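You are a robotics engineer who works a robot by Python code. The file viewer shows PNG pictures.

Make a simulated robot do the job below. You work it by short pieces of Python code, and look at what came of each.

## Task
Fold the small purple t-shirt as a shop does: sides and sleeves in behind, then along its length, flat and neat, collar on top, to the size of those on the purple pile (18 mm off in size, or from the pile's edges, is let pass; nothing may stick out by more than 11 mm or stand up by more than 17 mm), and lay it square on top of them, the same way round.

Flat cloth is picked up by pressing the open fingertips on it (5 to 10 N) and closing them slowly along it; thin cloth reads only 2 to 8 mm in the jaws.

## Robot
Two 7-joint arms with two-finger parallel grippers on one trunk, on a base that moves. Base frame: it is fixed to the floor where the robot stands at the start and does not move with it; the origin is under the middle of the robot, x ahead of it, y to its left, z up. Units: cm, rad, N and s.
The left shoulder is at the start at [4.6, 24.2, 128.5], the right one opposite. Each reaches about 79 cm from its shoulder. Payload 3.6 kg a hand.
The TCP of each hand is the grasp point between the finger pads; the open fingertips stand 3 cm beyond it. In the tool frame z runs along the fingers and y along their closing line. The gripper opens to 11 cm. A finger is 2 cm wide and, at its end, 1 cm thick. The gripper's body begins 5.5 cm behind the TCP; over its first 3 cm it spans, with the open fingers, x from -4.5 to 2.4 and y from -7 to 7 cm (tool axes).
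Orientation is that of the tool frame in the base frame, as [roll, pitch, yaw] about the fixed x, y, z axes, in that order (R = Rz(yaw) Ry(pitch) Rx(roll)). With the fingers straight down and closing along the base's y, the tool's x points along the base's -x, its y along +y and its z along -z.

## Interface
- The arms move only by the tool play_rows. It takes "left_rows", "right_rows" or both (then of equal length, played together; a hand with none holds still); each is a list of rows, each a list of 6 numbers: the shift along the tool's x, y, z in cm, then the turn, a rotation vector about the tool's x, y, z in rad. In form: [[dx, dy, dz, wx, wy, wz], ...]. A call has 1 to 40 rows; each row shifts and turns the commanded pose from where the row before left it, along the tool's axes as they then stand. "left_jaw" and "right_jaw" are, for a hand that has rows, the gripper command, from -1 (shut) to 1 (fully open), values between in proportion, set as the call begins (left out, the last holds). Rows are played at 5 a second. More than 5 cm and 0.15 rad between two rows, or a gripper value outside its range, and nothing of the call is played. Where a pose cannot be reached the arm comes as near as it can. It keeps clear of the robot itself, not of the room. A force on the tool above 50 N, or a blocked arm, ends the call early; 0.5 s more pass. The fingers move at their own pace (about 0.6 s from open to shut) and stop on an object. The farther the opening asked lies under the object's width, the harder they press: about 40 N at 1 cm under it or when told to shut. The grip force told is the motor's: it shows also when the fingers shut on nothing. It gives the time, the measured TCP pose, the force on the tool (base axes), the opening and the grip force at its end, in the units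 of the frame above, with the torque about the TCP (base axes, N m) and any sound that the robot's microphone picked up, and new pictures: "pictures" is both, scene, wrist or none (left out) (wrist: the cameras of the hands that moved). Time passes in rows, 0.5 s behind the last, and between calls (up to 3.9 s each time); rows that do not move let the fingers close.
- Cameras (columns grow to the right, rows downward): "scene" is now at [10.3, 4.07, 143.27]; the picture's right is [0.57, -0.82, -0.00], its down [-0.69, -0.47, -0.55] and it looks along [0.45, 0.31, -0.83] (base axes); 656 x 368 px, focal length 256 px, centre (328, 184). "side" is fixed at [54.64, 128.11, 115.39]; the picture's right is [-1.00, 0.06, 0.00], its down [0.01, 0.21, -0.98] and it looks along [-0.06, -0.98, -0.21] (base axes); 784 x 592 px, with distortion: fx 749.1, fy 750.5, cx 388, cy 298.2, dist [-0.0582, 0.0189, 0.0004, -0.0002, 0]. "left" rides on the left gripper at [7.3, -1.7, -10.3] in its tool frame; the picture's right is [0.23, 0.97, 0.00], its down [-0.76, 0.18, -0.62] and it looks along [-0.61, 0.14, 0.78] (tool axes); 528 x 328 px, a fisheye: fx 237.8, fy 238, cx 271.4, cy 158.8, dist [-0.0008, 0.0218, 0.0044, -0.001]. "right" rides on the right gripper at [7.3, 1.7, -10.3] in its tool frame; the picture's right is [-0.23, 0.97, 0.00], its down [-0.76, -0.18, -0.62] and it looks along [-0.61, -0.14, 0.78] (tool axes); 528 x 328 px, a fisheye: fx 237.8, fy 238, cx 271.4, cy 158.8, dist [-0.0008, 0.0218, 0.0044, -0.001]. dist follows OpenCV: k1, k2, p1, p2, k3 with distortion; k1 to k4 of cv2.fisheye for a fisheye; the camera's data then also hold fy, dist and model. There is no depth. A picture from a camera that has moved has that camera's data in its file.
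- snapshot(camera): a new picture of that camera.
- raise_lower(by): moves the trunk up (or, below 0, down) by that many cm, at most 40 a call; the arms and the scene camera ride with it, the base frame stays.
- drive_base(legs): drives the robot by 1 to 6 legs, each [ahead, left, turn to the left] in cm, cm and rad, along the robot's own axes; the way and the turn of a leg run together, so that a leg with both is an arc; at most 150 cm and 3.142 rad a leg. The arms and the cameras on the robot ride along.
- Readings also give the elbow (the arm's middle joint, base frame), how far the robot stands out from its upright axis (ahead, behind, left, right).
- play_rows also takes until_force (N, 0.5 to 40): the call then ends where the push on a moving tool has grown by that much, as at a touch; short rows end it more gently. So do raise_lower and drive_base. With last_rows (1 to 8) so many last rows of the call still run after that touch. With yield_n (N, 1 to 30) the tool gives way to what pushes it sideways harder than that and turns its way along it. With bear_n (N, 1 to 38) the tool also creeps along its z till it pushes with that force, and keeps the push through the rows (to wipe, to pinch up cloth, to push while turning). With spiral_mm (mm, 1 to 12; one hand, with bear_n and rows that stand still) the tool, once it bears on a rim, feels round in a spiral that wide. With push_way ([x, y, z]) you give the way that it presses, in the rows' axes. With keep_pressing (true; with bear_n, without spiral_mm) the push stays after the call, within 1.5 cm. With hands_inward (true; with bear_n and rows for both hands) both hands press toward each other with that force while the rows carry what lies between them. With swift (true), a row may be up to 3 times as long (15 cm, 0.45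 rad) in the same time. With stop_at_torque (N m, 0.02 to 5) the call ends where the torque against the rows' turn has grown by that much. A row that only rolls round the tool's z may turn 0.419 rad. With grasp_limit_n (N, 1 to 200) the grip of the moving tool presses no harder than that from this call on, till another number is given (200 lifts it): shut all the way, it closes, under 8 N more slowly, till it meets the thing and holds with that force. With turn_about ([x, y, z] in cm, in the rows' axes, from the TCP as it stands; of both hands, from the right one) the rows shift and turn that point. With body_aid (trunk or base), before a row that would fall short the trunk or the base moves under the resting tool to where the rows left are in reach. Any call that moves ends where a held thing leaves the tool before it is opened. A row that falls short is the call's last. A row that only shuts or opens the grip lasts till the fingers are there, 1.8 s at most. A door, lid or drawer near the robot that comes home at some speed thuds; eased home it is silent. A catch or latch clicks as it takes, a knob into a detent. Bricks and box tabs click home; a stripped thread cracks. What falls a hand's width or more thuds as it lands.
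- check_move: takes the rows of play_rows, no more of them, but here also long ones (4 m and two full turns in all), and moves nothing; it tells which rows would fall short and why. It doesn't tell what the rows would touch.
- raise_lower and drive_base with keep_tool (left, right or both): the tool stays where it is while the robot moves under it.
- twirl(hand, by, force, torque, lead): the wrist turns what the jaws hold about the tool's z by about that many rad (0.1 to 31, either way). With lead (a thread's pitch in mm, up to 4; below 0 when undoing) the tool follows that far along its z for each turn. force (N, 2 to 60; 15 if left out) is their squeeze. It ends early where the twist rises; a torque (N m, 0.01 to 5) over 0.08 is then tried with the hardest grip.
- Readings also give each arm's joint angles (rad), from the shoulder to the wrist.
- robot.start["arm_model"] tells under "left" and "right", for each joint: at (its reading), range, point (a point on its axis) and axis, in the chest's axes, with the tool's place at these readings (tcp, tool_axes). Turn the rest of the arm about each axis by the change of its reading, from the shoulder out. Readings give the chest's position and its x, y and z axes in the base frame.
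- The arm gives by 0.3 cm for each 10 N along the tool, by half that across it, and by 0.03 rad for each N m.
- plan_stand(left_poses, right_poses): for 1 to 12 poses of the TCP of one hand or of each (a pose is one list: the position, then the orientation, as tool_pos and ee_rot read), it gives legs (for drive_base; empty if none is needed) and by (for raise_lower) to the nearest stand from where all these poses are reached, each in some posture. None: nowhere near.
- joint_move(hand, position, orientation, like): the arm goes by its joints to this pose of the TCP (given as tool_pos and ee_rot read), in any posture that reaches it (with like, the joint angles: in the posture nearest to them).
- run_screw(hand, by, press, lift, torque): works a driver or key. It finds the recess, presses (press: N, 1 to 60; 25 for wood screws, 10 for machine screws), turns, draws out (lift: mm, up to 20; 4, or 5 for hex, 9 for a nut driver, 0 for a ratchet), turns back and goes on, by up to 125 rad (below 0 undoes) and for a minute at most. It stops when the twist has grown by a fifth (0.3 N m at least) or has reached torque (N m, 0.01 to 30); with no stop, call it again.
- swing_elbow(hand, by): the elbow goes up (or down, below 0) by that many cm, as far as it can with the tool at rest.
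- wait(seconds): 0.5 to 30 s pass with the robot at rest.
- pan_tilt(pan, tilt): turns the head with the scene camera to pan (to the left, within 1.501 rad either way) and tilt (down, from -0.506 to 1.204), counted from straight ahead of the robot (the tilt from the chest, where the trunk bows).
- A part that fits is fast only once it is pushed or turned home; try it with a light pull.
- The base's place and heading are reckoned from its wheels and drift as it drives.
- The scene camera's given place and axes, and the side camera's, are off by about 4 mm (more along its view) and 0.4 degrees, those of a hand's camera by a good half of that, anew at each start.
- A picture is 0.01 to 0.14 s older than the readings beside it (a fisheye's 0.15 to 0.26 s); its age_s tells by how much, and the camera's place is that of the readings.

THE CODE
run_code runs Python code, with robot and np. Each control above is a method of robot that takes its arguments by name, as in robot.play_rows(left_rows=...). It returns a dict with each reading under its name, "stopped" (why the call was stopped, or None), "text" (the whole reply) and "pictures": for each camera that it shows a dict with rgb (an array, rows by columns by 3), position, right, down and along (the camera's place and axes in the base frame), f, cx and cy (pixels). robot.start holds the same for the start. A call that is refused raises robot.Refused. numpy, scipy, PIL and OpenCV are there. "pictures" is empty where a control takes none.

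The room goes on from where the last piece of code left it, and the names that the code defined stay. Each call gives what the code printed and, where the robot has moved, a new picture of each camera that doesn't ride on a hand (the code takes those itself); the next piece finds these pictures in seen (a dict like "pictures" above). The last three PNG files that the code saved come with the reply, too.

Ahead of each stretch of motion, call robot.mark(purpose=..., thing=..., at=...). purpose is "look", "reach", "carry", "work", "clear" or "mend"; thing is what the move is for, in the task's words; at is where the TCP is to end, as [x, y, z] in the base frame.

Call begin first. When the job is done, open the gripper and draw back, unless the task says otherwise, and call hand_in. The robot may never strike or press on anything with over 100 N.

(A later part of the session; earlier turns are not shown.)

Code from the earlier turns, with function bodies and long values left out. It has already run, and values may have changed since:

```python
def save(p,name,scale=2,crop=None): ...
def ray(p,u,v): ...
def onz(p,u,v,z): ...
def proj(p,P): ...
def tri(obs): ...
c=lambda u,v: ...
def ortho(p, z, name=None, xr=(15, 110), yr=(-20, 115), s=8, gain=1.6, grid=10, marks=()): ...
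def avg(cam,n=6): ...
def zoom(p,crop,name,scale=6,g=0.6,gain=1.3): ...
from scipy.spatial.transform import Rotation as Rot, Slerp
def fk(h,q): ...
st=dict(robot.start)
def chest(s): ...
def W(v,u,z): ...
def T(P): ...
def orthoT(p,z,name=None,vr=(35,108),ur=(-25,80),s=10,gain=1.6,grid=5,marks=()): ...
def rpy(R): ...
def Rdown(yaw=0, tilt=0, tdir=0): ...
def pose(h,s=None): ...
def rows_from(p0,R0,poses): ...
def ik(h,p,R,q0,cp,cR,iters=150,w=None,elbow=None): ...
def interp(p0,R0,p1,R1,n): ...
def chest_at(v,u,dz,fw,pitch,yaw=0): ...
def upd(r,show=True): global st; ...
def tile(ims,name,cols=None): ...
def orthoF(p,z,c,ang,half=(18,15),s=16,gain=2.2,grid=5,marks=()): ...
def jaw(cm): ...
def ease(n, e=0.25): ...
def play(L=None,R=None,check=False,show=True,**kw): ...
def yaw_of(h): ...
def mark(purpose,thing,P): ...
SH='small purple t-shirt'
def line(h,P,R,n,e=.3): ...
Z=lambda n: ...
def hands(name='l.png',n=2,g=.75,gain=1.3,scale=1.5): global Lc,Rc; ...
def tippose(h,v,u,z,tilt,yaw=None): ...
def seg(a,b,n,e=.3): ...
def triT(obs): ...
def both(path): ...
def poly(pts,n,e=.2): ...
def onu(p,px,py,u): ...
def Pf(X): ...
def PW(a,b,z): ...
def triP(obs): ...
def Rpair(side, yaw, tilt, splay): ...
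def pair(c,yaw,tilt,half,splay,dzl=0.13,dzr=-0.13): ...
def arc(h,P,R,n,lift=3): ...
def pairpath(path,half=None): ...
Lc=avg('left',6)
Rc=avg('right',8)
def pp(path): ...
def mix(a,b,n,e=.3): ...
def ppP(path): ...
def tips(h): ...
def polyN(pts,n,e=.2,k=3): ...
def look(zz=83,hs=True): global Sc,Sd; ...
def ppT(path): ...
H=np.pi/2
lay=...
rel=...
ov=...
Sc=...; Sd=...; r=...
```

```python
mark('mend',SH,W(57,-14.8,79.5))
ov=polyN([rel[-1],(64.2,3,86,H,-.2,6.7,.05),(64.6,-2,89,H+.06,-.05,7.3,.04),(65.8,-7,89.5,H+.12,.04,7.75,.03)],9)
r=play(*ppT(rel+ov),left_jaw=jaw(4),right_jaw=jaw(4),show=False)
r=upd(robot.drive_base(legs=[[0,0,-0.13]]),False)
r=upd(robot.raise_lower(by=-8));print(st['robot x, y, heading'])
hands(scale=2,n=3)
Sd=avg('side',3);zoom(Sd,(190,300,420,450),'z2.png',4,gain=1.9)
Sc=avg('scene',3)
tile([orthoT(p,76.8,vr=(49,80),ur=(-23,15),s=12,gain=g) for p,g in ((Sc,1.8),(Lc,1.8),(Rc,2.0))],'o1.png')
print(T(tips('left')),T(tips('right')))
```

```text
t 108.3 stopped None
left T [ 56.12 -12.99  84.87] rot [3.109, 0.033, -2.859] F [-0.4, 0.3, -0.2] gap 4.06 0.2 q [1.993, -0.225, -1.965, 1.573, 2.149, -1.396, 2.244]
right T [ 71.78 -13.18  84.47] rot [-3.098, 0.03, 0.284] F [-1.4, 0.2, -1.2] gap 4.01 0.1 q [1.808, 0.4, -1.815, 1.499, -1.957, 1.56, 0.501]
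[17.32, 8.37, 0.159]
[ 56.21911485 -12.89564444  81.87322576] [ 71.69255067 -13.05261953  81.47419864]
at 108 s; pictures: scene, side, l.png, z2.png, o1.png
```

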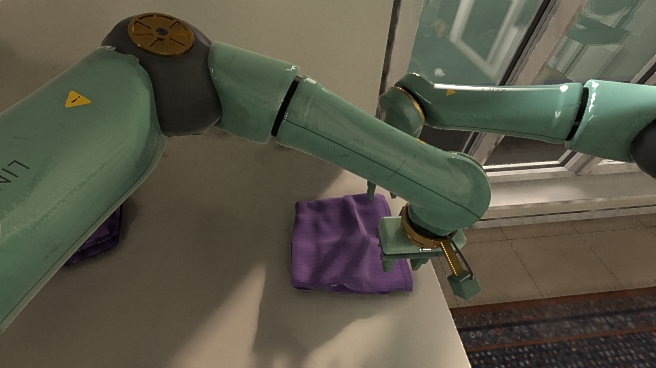

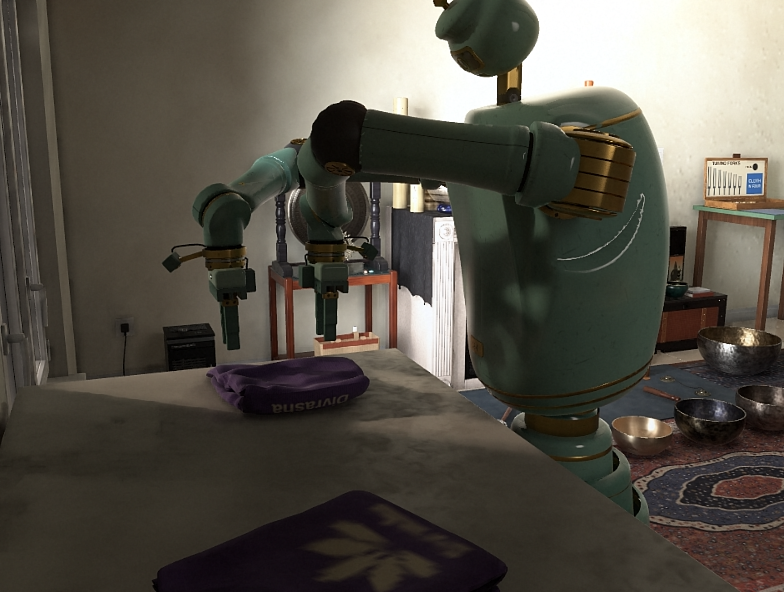

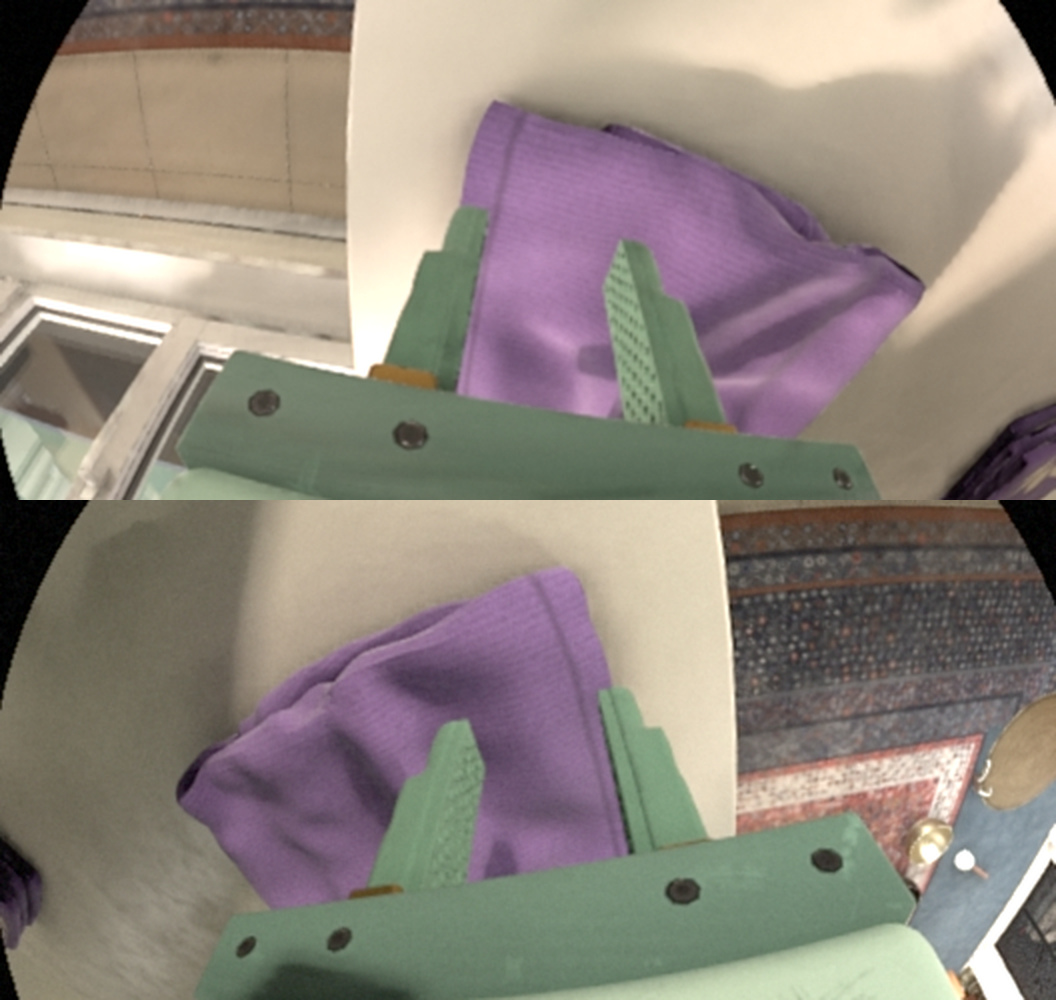

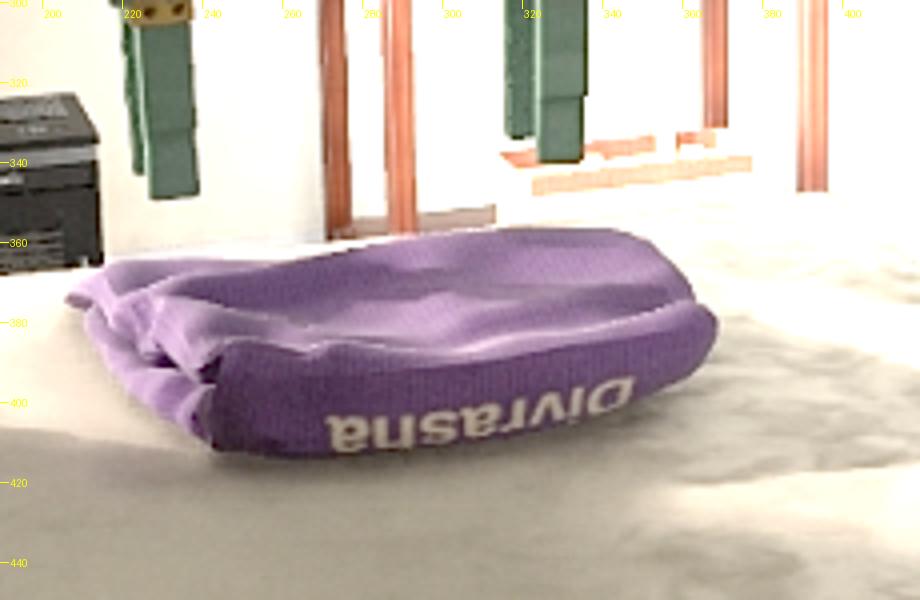

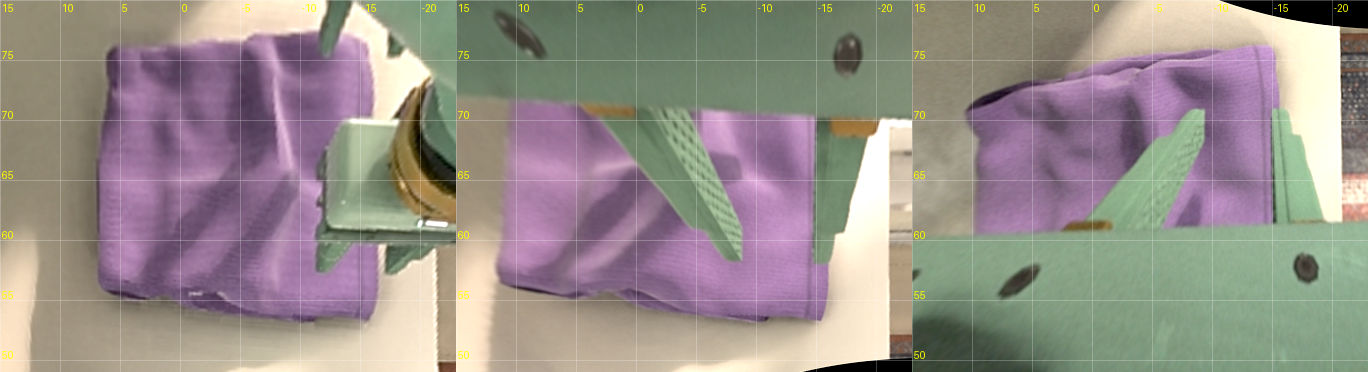

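```python
def single(side,v,u,z,yaw,tilt,splay=0):
    R=Rpair(side,yaw,tilt,splay);return W(v,u,z+(.13 if side=='left' else -.13))-3*R[:,2],R
gl=single('left',55.7,-14.65,77.3,H,.06);gr=single('right',73.3,-14.15,77.3,H,.06)
r=play(line('left',*gl,5),line('right',*gr,5))
r=upd(robot.play_rows(left_rows=Z(9),right_rows=Z(9),bear_n=7))
hands('l0.png',scale=2)
ok=st['left_force'][2]>5 and st['right_force'][2]>4
print(ok)
if ok:
    r=upd(robot.play_rows(left_rows=Z(6),right_rows=Z(6),bear_n=7,left_jaw=-1,right_jaw=-1,grasp_limit_n=25))
    hands(scale=2)
```

```text
t 109.8 stopped None
left T [ 55.74 -14.76  80.3 ] rot [3.082, 0.0, -2.85] F [-0.1, 0.2, -0.4] gap 4.06 0.1 q [1.855, -0.307, -2.005, 1.412, 2.122, -1.414, 2.206]
right T [ 73.33 -14.33  80.03] rot [-3.084, 0.0, 0.292] F [-1.8, 0.2, -0.6] gap 4.01 0.9 q [1.717, 0.394, -1.827, 1.41, -1.986, 1.459, 0.469]
t 112.1 stopped None
left T [ 55.74 -14.77  79.52] rot [3.077, 0.002, -2.85] F [-0.8, -0.2, 7.0] gap 4.06 0.0 q [1.836, -0.316, -2.019, 1.395, 2.11, -1.408, 2.201]
right T [ 73.32 -14.24  79.41] rot [-3.079, -0.005, 0.292] F [-1.4, -1.3, 7.3] gap 4.01 0.1 q [1.702, 0.391, -1.826, 1.401, -1.99, 1.442, 0.471]
True
t 114.8 stopped None
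left T [ 55.75 -14.72  79.58] rot [3.075, 0.0, -2.848] F [0.5, 0.9, 7.3] gap 0.5 24.4 q [1.838, -0.316, -2.018, 1.395, 2.114, -1.412, 2.203]
right T [ 73.33 -14.18  79.5 ] rot [-3.079, -0.003, 0.295] F [-1.8, 0.9, 7.2] gap 0.53 23.4 q [1.703, 0.391, -1.826, 1.401, -1.99, 1.443, 0.468]
at 115 s; pictures: scene, side, l0.png, l.png
```

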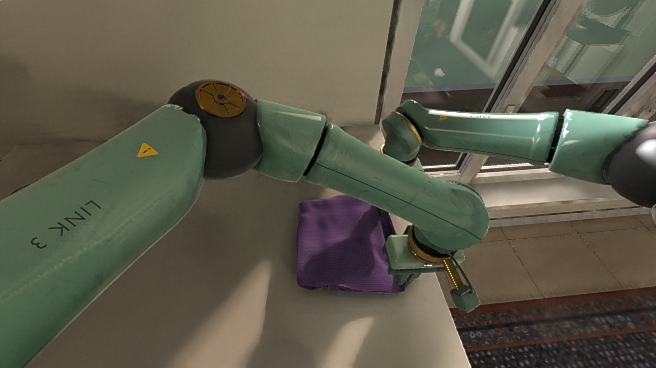

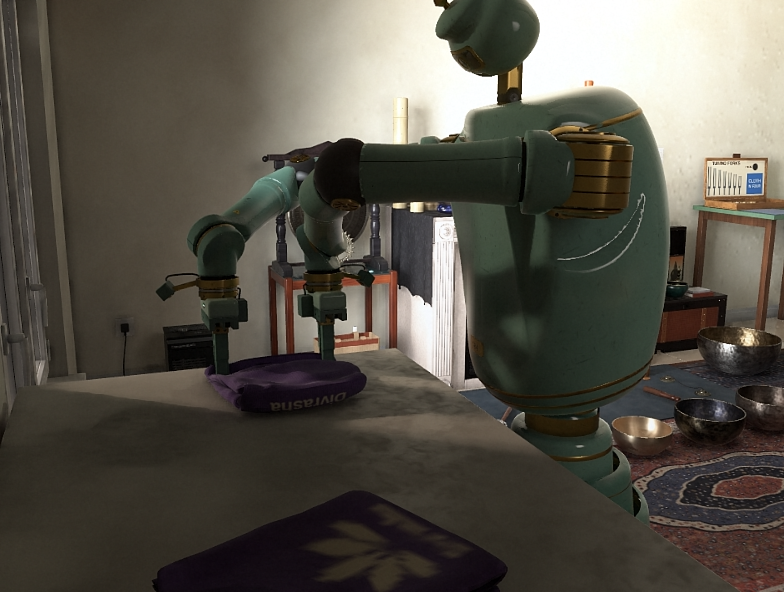

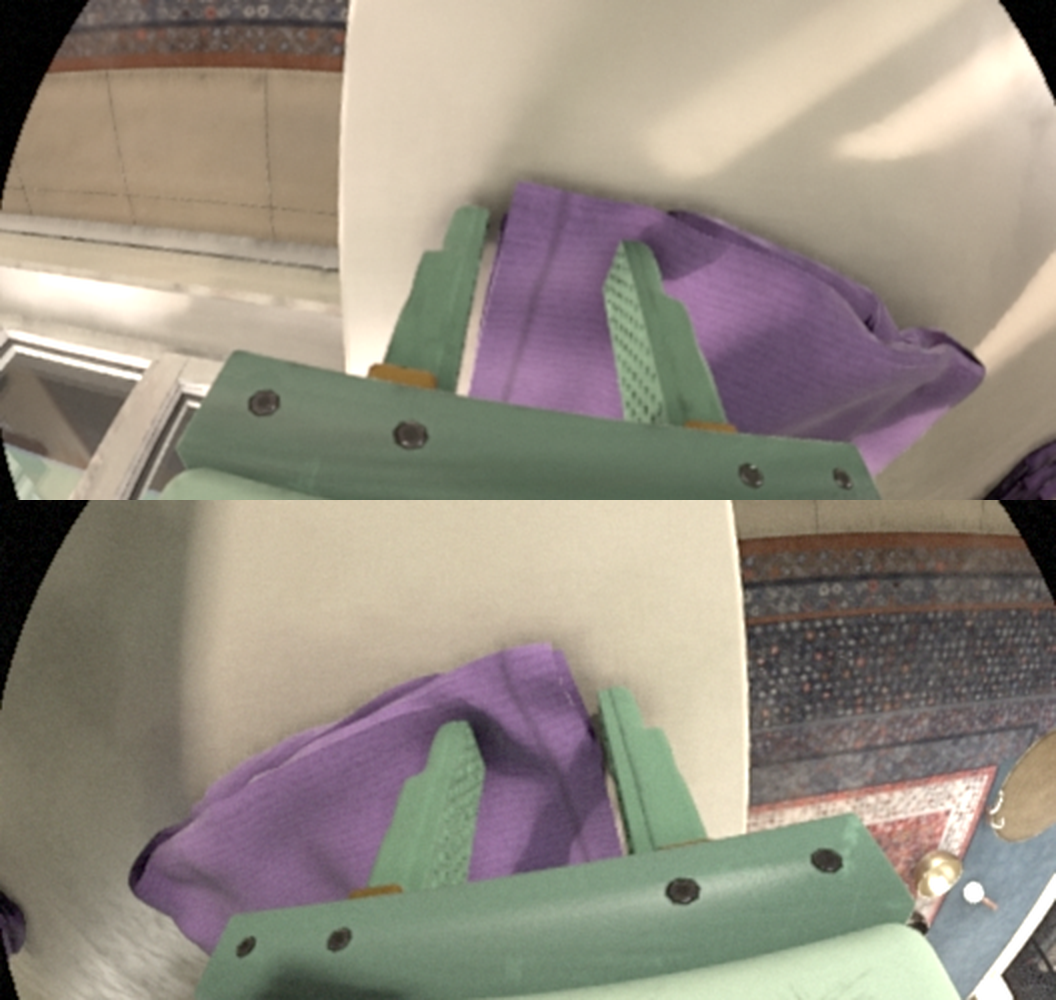

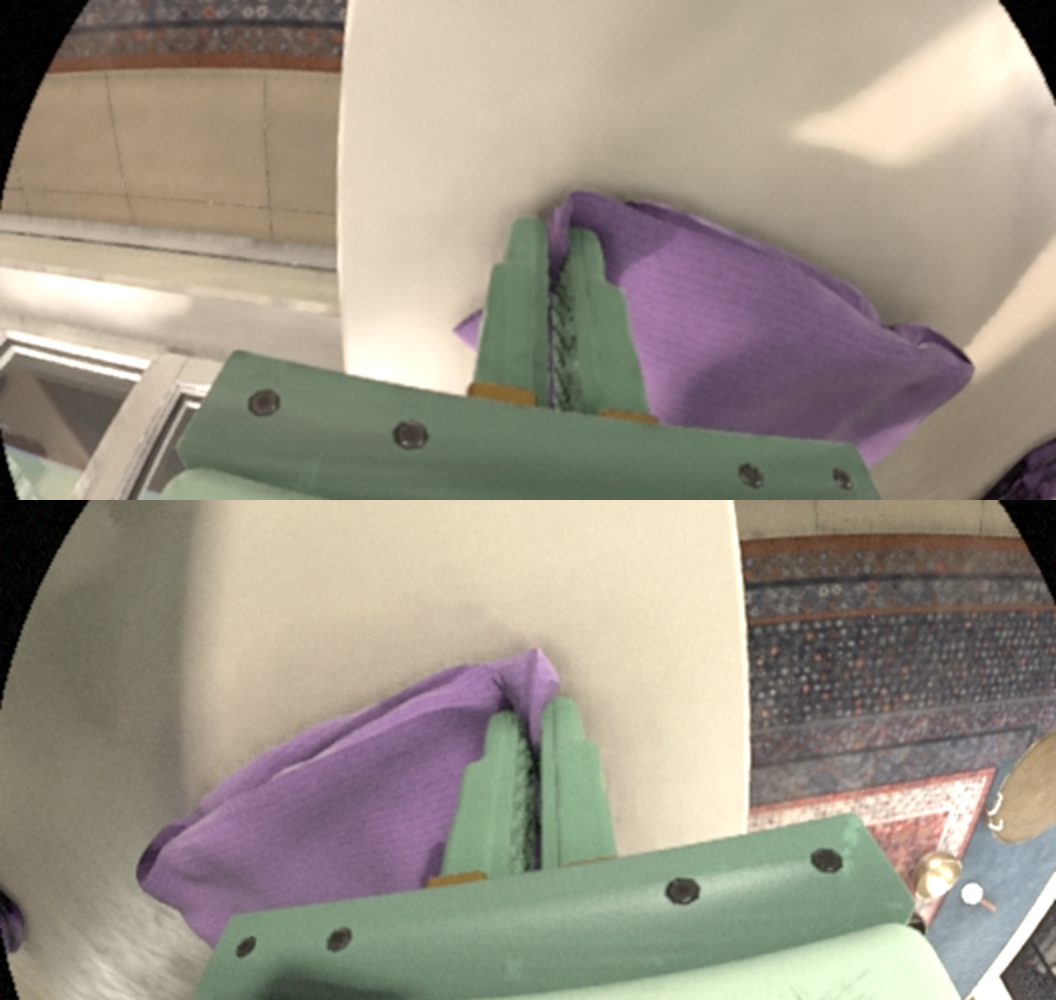

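```python
VL,VR=55.75,73.33
def two(path):
    # (u, z, tilt, dv)
    return [single('left',VL+dv,u-.15,z,H,t) for u,z,t,dv in path],[single('right',VR+dv,u+.35,z,H,t) for u,z,t,dv in path]
p1=polyN([(-14.4,76.5,.06,0),(-13.6,79.5,.06,0),(-11.5,83,.04,0)],6,k=2)
mark('mend',SH,W(55.7,33,80))
r=play(*two(p1))
hands(scale=2,n=3)
Sd=avg('side',3);zoom(Sd,(190,300,420,450),'z2.png',4,gain=1.9)
```

```text
t 116.5 stopped None
left T [ 55.73 -11.75  85.84] rot [3.102, 0.002, -2.848] F [0.2, -0.1, -0.9] gap 0.48 24.3 q [2.0, -0.178, -1.937, 1.625, 2.178, -1.428, 2.265]
right T [ 73.31 -11.3   85.49] rot [-3.1, 0.0, 0.295] F [-1.7, -0.1, -1.1] gap 0.5 22.9 q [1.822, 0.335, -1.805, 1.438, -1.958, 1.567, 0.492]
at 116 s; pictures: scene, side, l.png, z2.png
```

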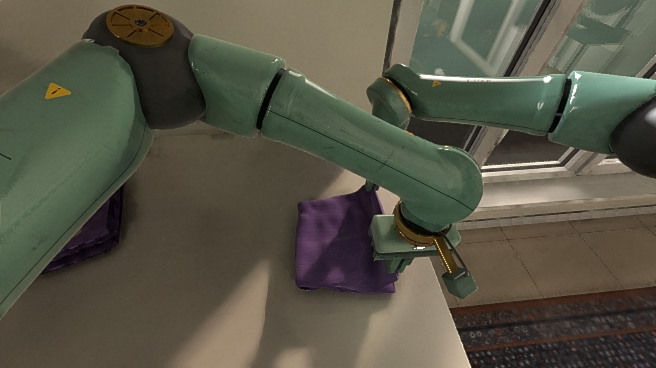

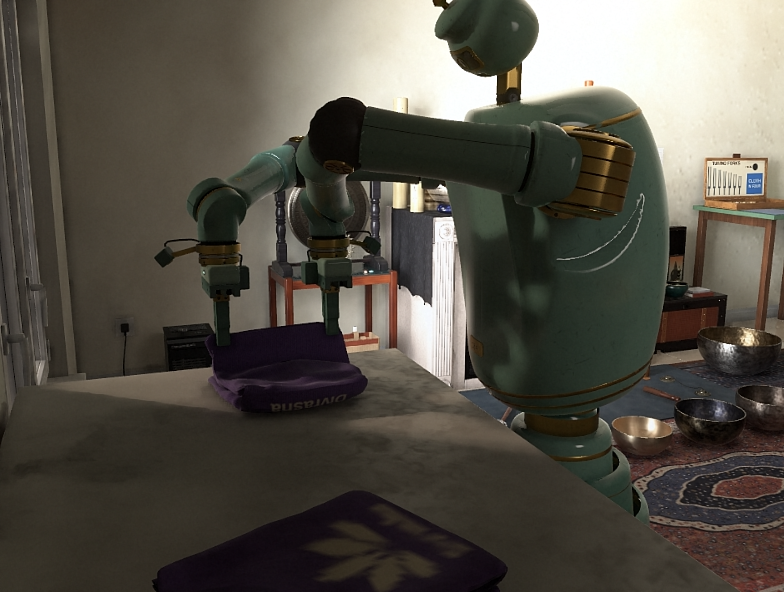

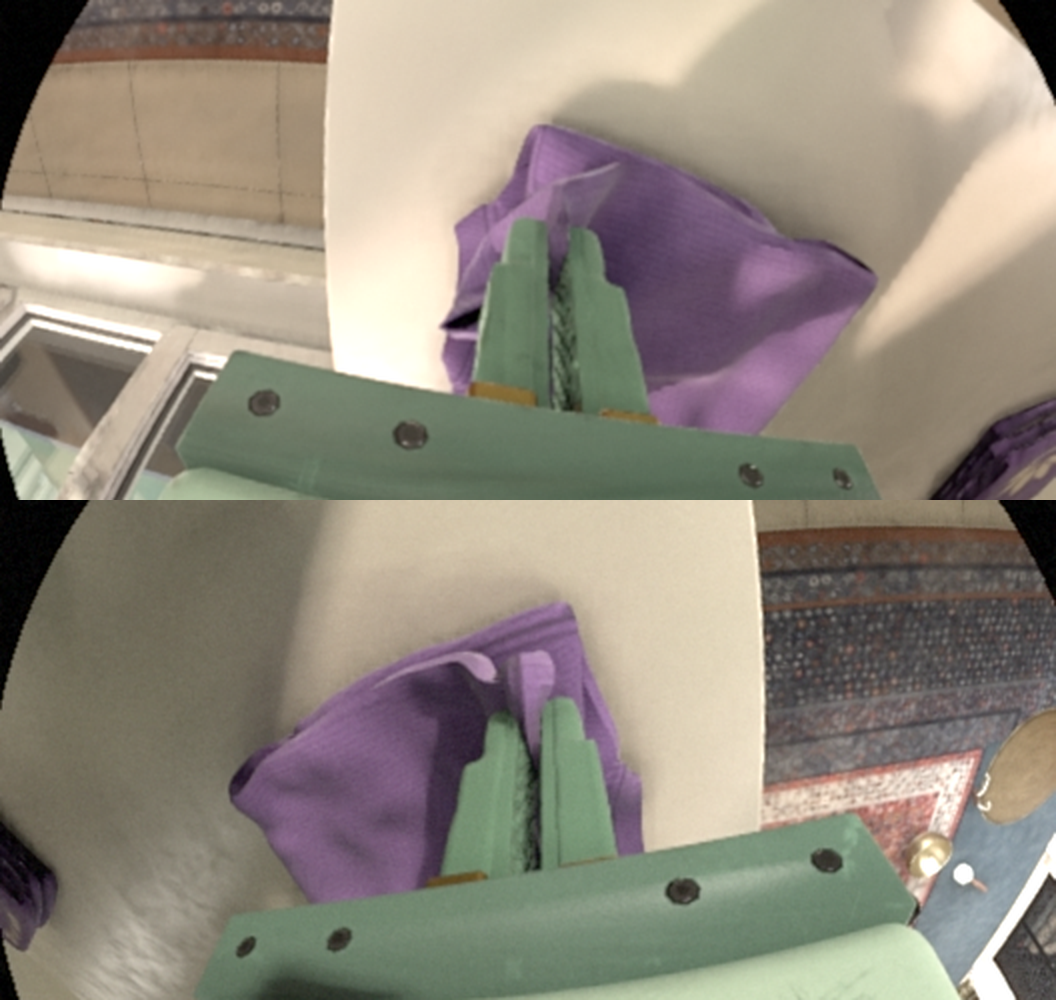

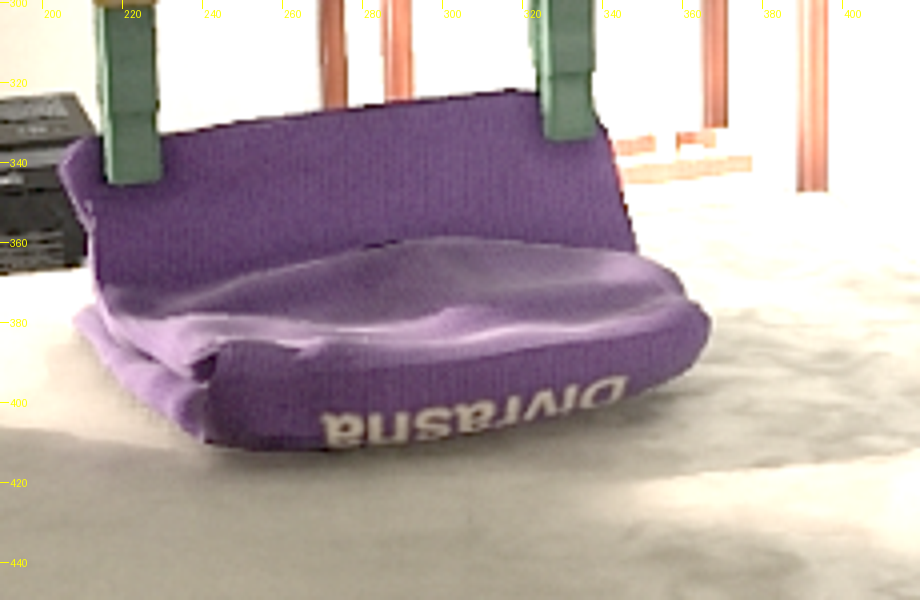

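```python
p2=polyN([(-11.5,83,.04,0),(-8.5,88,.02,0),(-4.5,92.5,0,0)],7,k=2)
r=play(*two(p2),show=False)
r=upd(robot.drive_base(legs=[[-2.5,24.9,0.07]]));print(T(tips('left')),T(tips('right')))
hands(scale=2,n=3)
Sc=avg('scene',3);zoom(Sc,(220,130,560,340),'z1.png',3,gain=1.6)
```

```text
t 120.8 stopped None
left T [56.34 22.39 95.49] rot [-3.136, -0.003, -2.784] F [0.1, 0.0, -0.7] gap 0.48 23.9 q [2.218, 0.11, -1.824, 1.937, 2.332, -1.473, 2.274]
right T [73.9  23.99 95.23] rot [3.142, 0.005, 0.353] F [-1.9, -0.2, -1.2] gap 0.5 22.7 q [2.004, 0.127, -1.759, 1.309, -1.88, 1.775, 0.473]
[56.33062743 22.37498606 92.49006042] [73.88291963 23.98904989 92.23003775]
at 121 s; pictures: scene, side, l.png, z1.png
```

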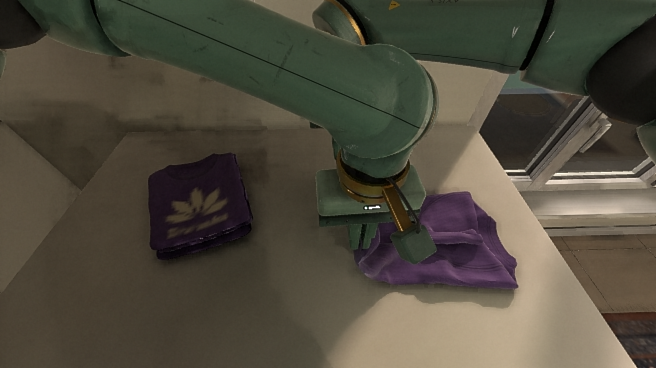

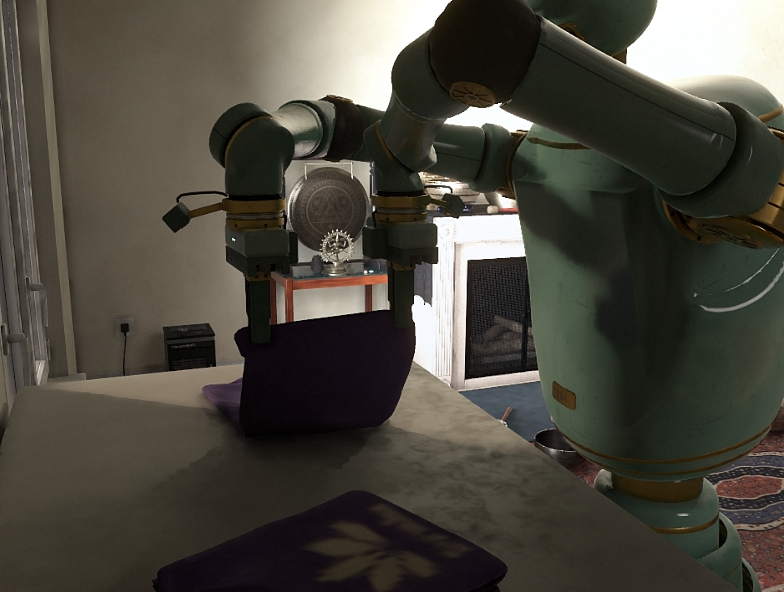

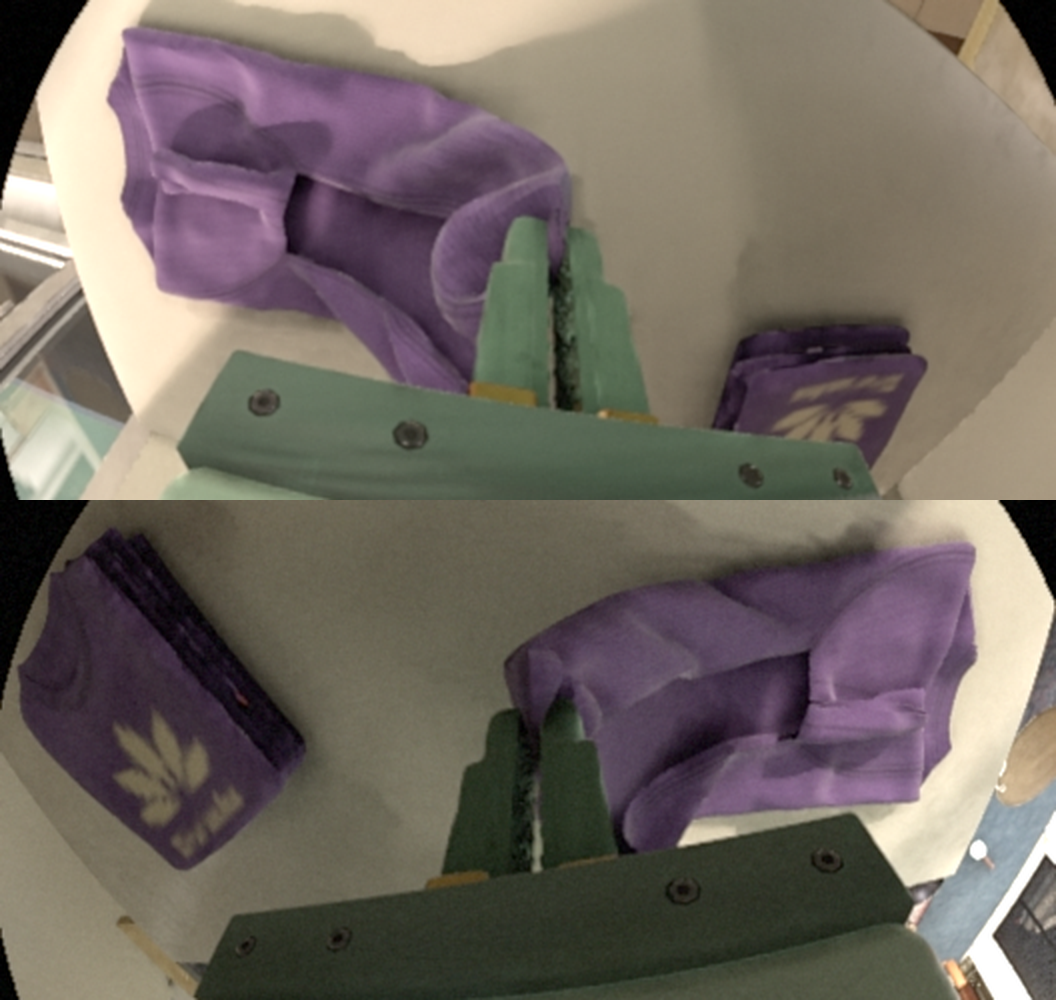

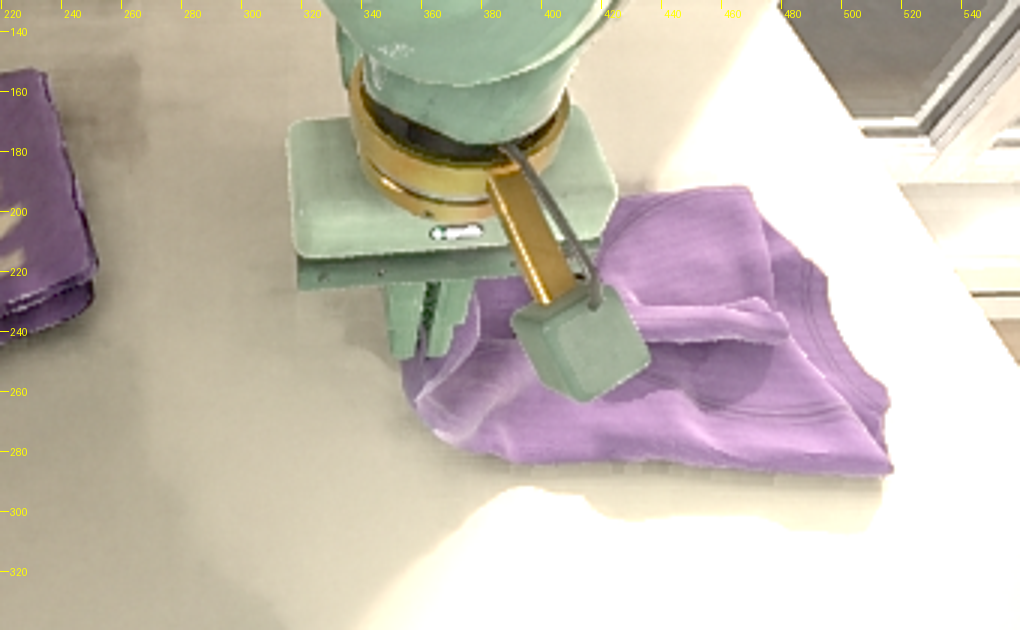

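```python
def ease_to(h,mid,end,n):
    # through one way point
    p0,R0=pose(h);sl=Slerp([0,1],Rot.from_matrix([R0,end[1]]))
    pts=polyN([np.r_[p0,0],np.r_[mid,.55],np.r_[end[0],1]],n,.25)
    return [(q[:3],sl(min(1,q[3])).as_matrix()) for q in pts]
el=single('left',55.75,32.2,77.6,H,-.35);er=single('right',73.33,32.7,77.6,H,-.35)
Lp=ease_to('left',W(55.9,29,87.5),el,12);Rp=ease_to('right',W(73.5,29.8,87.3),er,12)
r=play(Lp,Rp,check=True)
if 'every row' in r['text']:
    r=play(Lp,Rp)
    hands(scale=2,n=3)
    Sc=avg('scene',3)
    orthoT(Sc,77,'o1.png',vr=(47,82),ur=(-22,42),s=16,gain=2)
```

```text
check: right hand would fall short: row 10, 11, 12 (row 10: joint 2 at its end (1 is at the shoulder); short by 0.5 cm and 0.017 rad; no clear posture reaches the last pose from here; it does with the base 0.0 cm ahead and 10.0 to the left; it does with the tool turned by [0.506, 0.157, 0.0] rad about the base axes; with body_aid the robot looks for a place from which the rows are in reach)
at 121 s; pictures: scene, side
```

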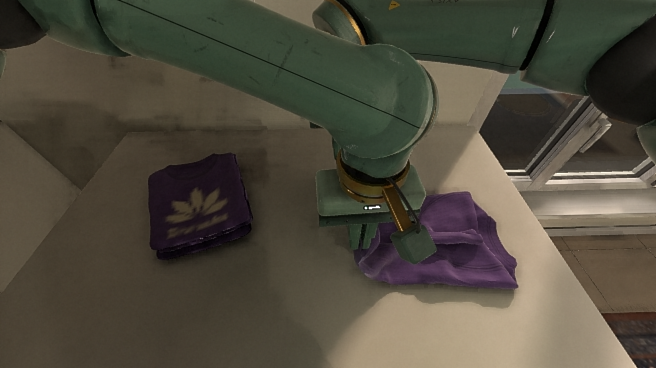

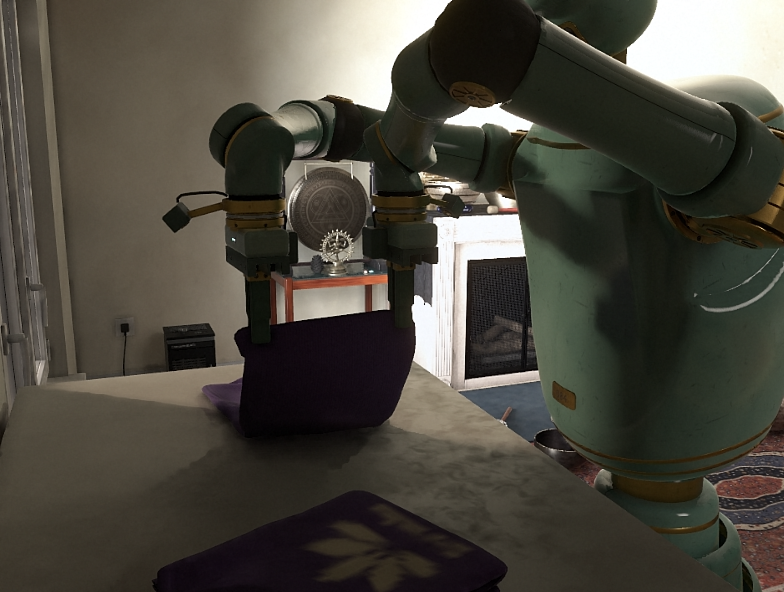

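```python
for tl in (-.2,-.12,-.05):
    er=single('right',73.33,32.7,77.6,H,tl);Rp=ease_to('right',W(73.5,29.8,87.3),er,12)
    r=play(Lp,Rp,check=True)
    if 'every row' in r['text']:
        r=play(Lp,Rp)
        hands(scale=2,n=3)
        Sc=avg('scene',3)
        orthoT(Sc,77,'o1.png',vr=(47,82),ur=(-22,42),s=16,gain=2)
        break
print(tl)
```

```text
check: every row is in reach
t 123.7 stopped None
left T [55.66 33.31 80.56] rot [-2.792, 0.004, -2.847] F [0.4, -0.1, -0.6] gap 0.48 24.0 q [1.745, 0.675, -1.993, 2.292, 1.435, -1.077, 2.075]
right T [73.28 33.25 80.43] rot [2.941, -0.003, 0.293] F [-1.2, -0.2, -0.5] gap 0.5 22.6 q [1.712, -0.372, -1.97, 0.726, -1.986, 1.726, 0.51]
-0.2
at 124 s; pictures: scene, side, l.png, o1.png
```

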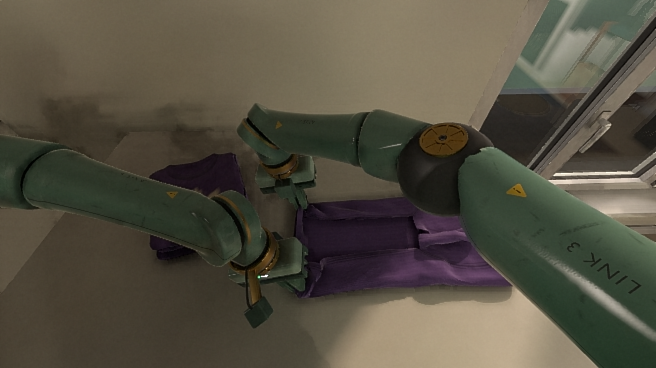

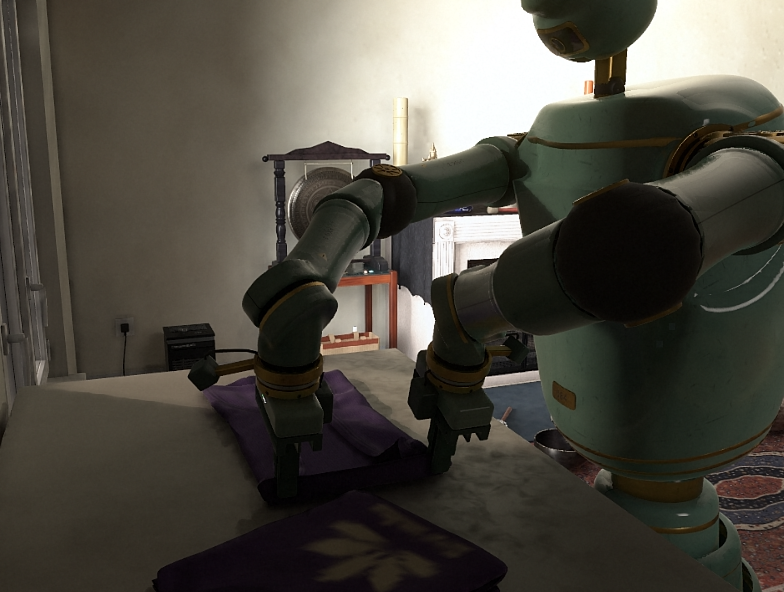

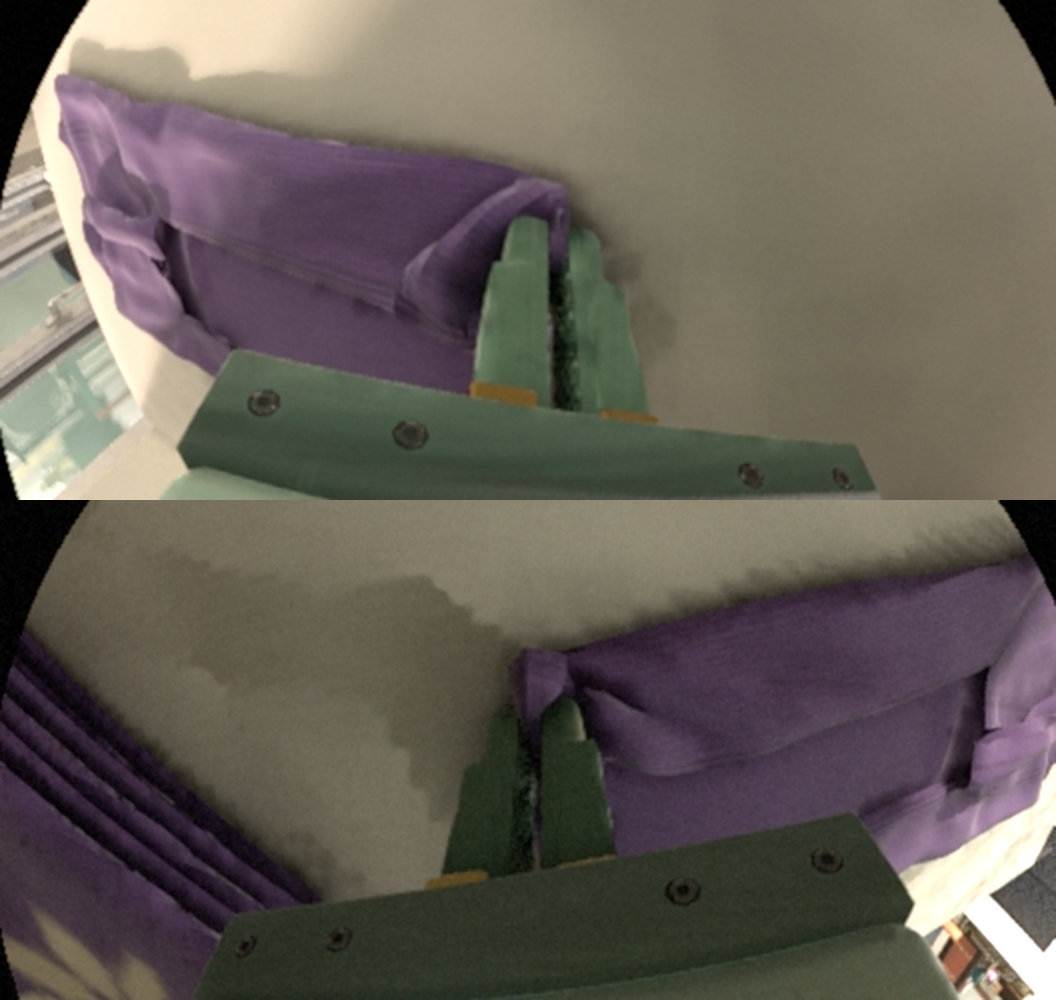

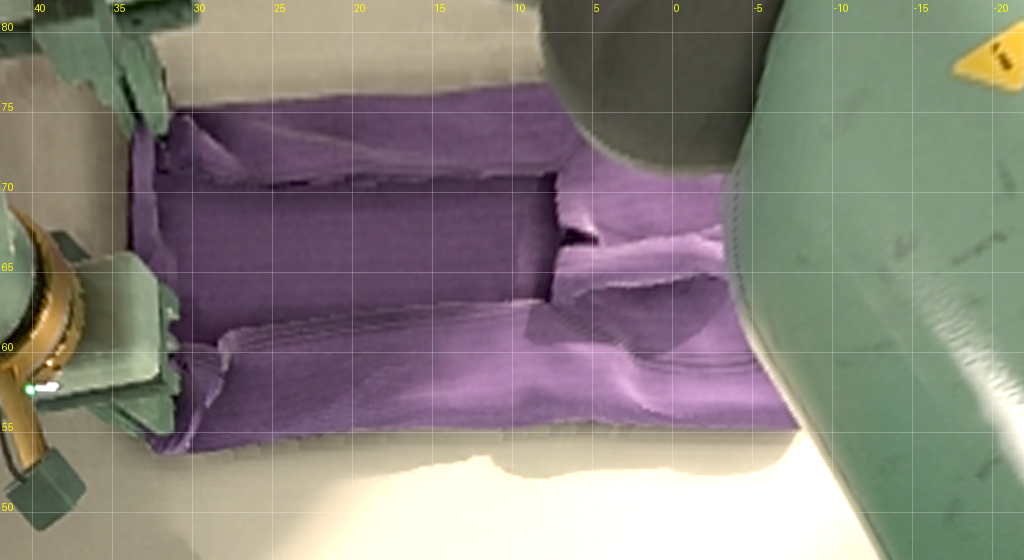

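```python
mark('mend',SH,W(56,34,90))
def retreat(h,steps):
    p0,R0=pose(h);return [(p0+W(*d),R0) for d in steps]
steps=[(0,0,0),(0,.2,.4),(0,.6,1.6),(0,1,3.6),(0,1,6),(0,.8,8.2),(0,.5,9.5)]
r=play(retreat('left',steps),retreat('right',[(a,b*.4,c) for a,b,c in steps]),left_jaw=jaw(3.5),right_jaw=jaw(3.5))
hands(scale=2,n=3)
Sd=avg('side',3);zoom(Sd,(190,350,480,530),'z2.png',4,gain=1.9)
print(st['robot x, y, heading'],T(np.r_[st['robot x, y, heading'][:2],0]))
```

```text
t 125.8 stopped None
left T [55.79 33.79 90.05] rot [-2.792, 0.002, -2.847] F [0.2, -0.1, -0.9] gap 3.48 0.1 q [2.004, 0.728, -1.897, 2.389, 1.792, -1.157, 2.049]
right T [73.36 33.49 89.9 ] rot [2.939, 0.004, 0.293] F [-1.2, 0.4, -1.4] gap 3.5 0.0 q [1.923, -0.339, -1.916, 0.824, -1.92, 1.88, 0.45]
[10.0, 32.01, 0.229] [18.81912664 27.75753182  0.        ]
at 126 s; pictures: scene, side, l.png, z2.png
```

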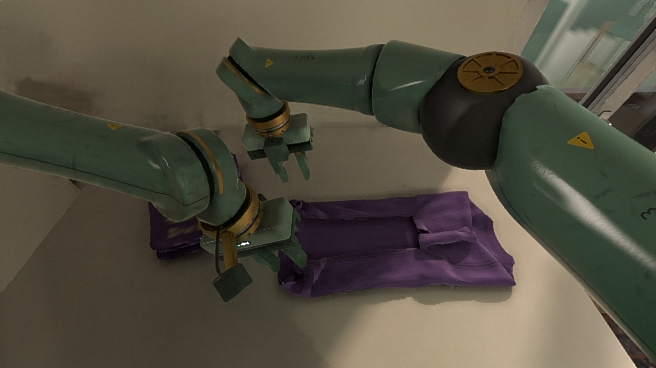

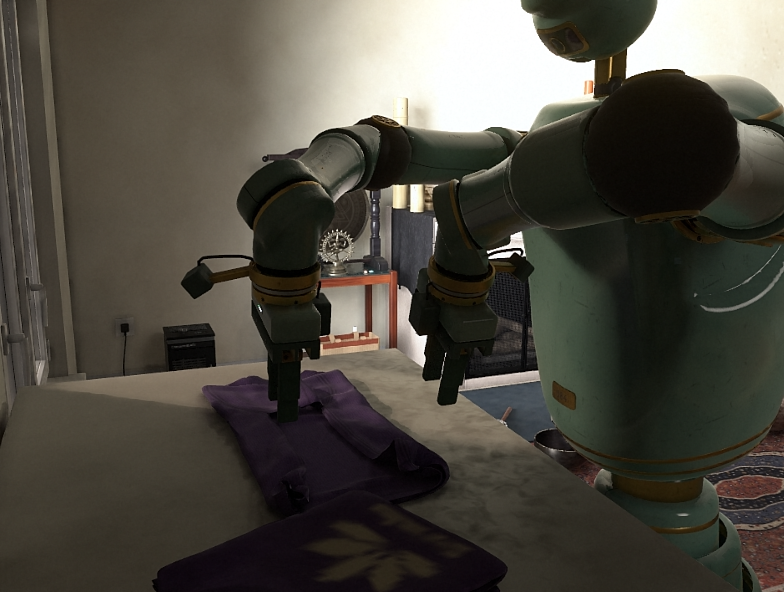

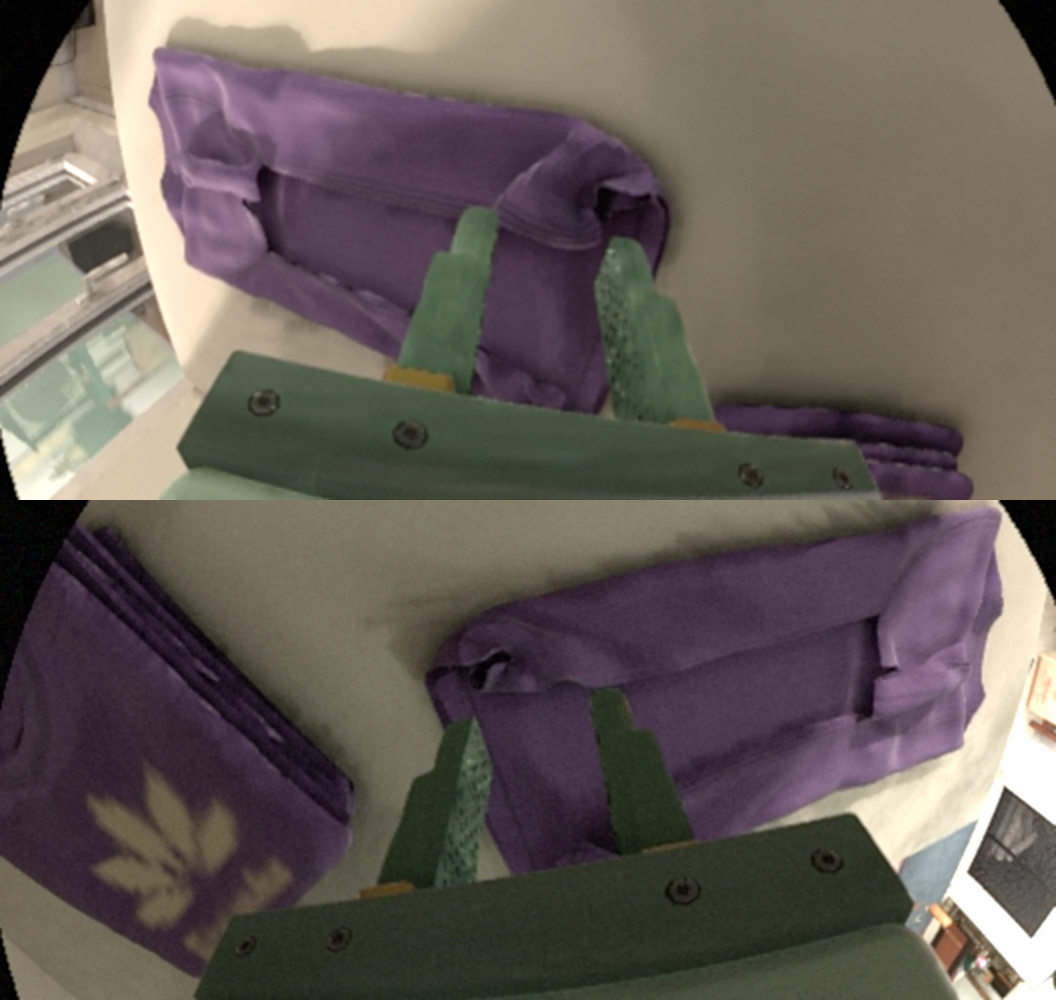

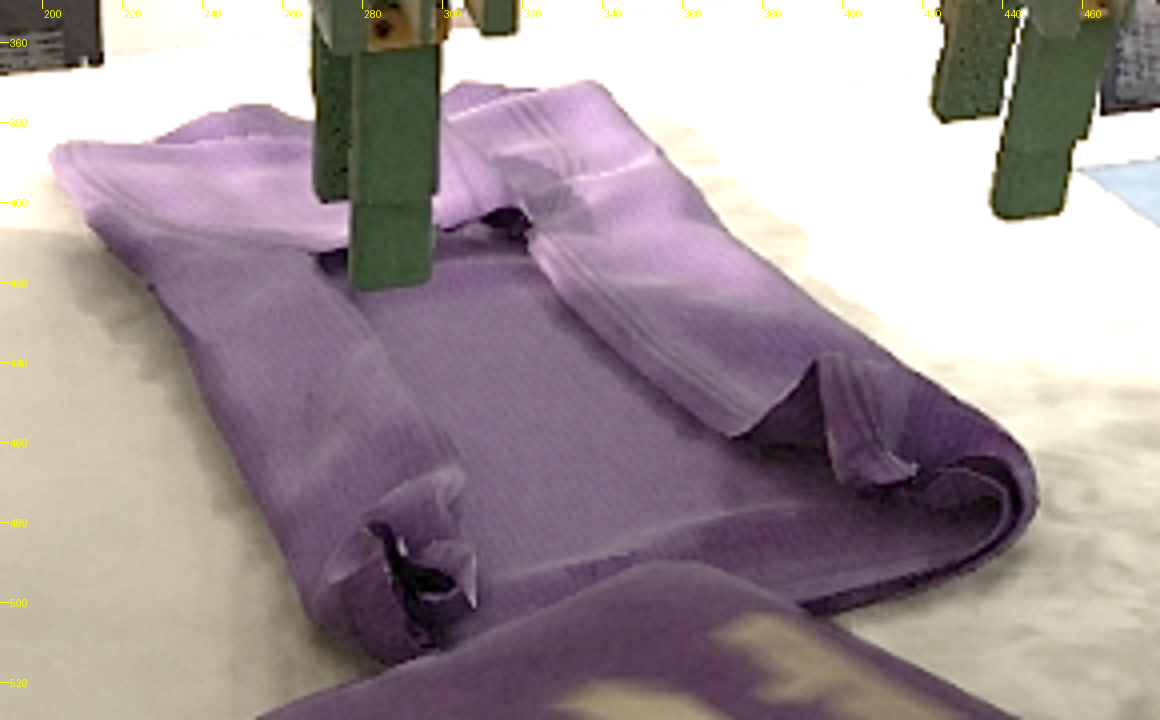

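```python
S=avg('scene',6);D=avg('side',6)
orthoT(S,76.5,'o.png',vr=(38,95),ur=(-25,50),s=14)
zoom(D,(150,200,650,480),'d.png',2)
hands('l.png')
print({k:st[k] for k in st if 'base' in k or 'chest' in k})
```

```text
{'chest position': [18.05, 34.06, 111.17], 'chest axes': [[0.9486, 0.2185, -0.229], [-0.2245, 0.9745, -0.0003], [0.2231, 0.0517, 0.9734]]}
at 126 s; pictures: o.png, d.png, l.png
```

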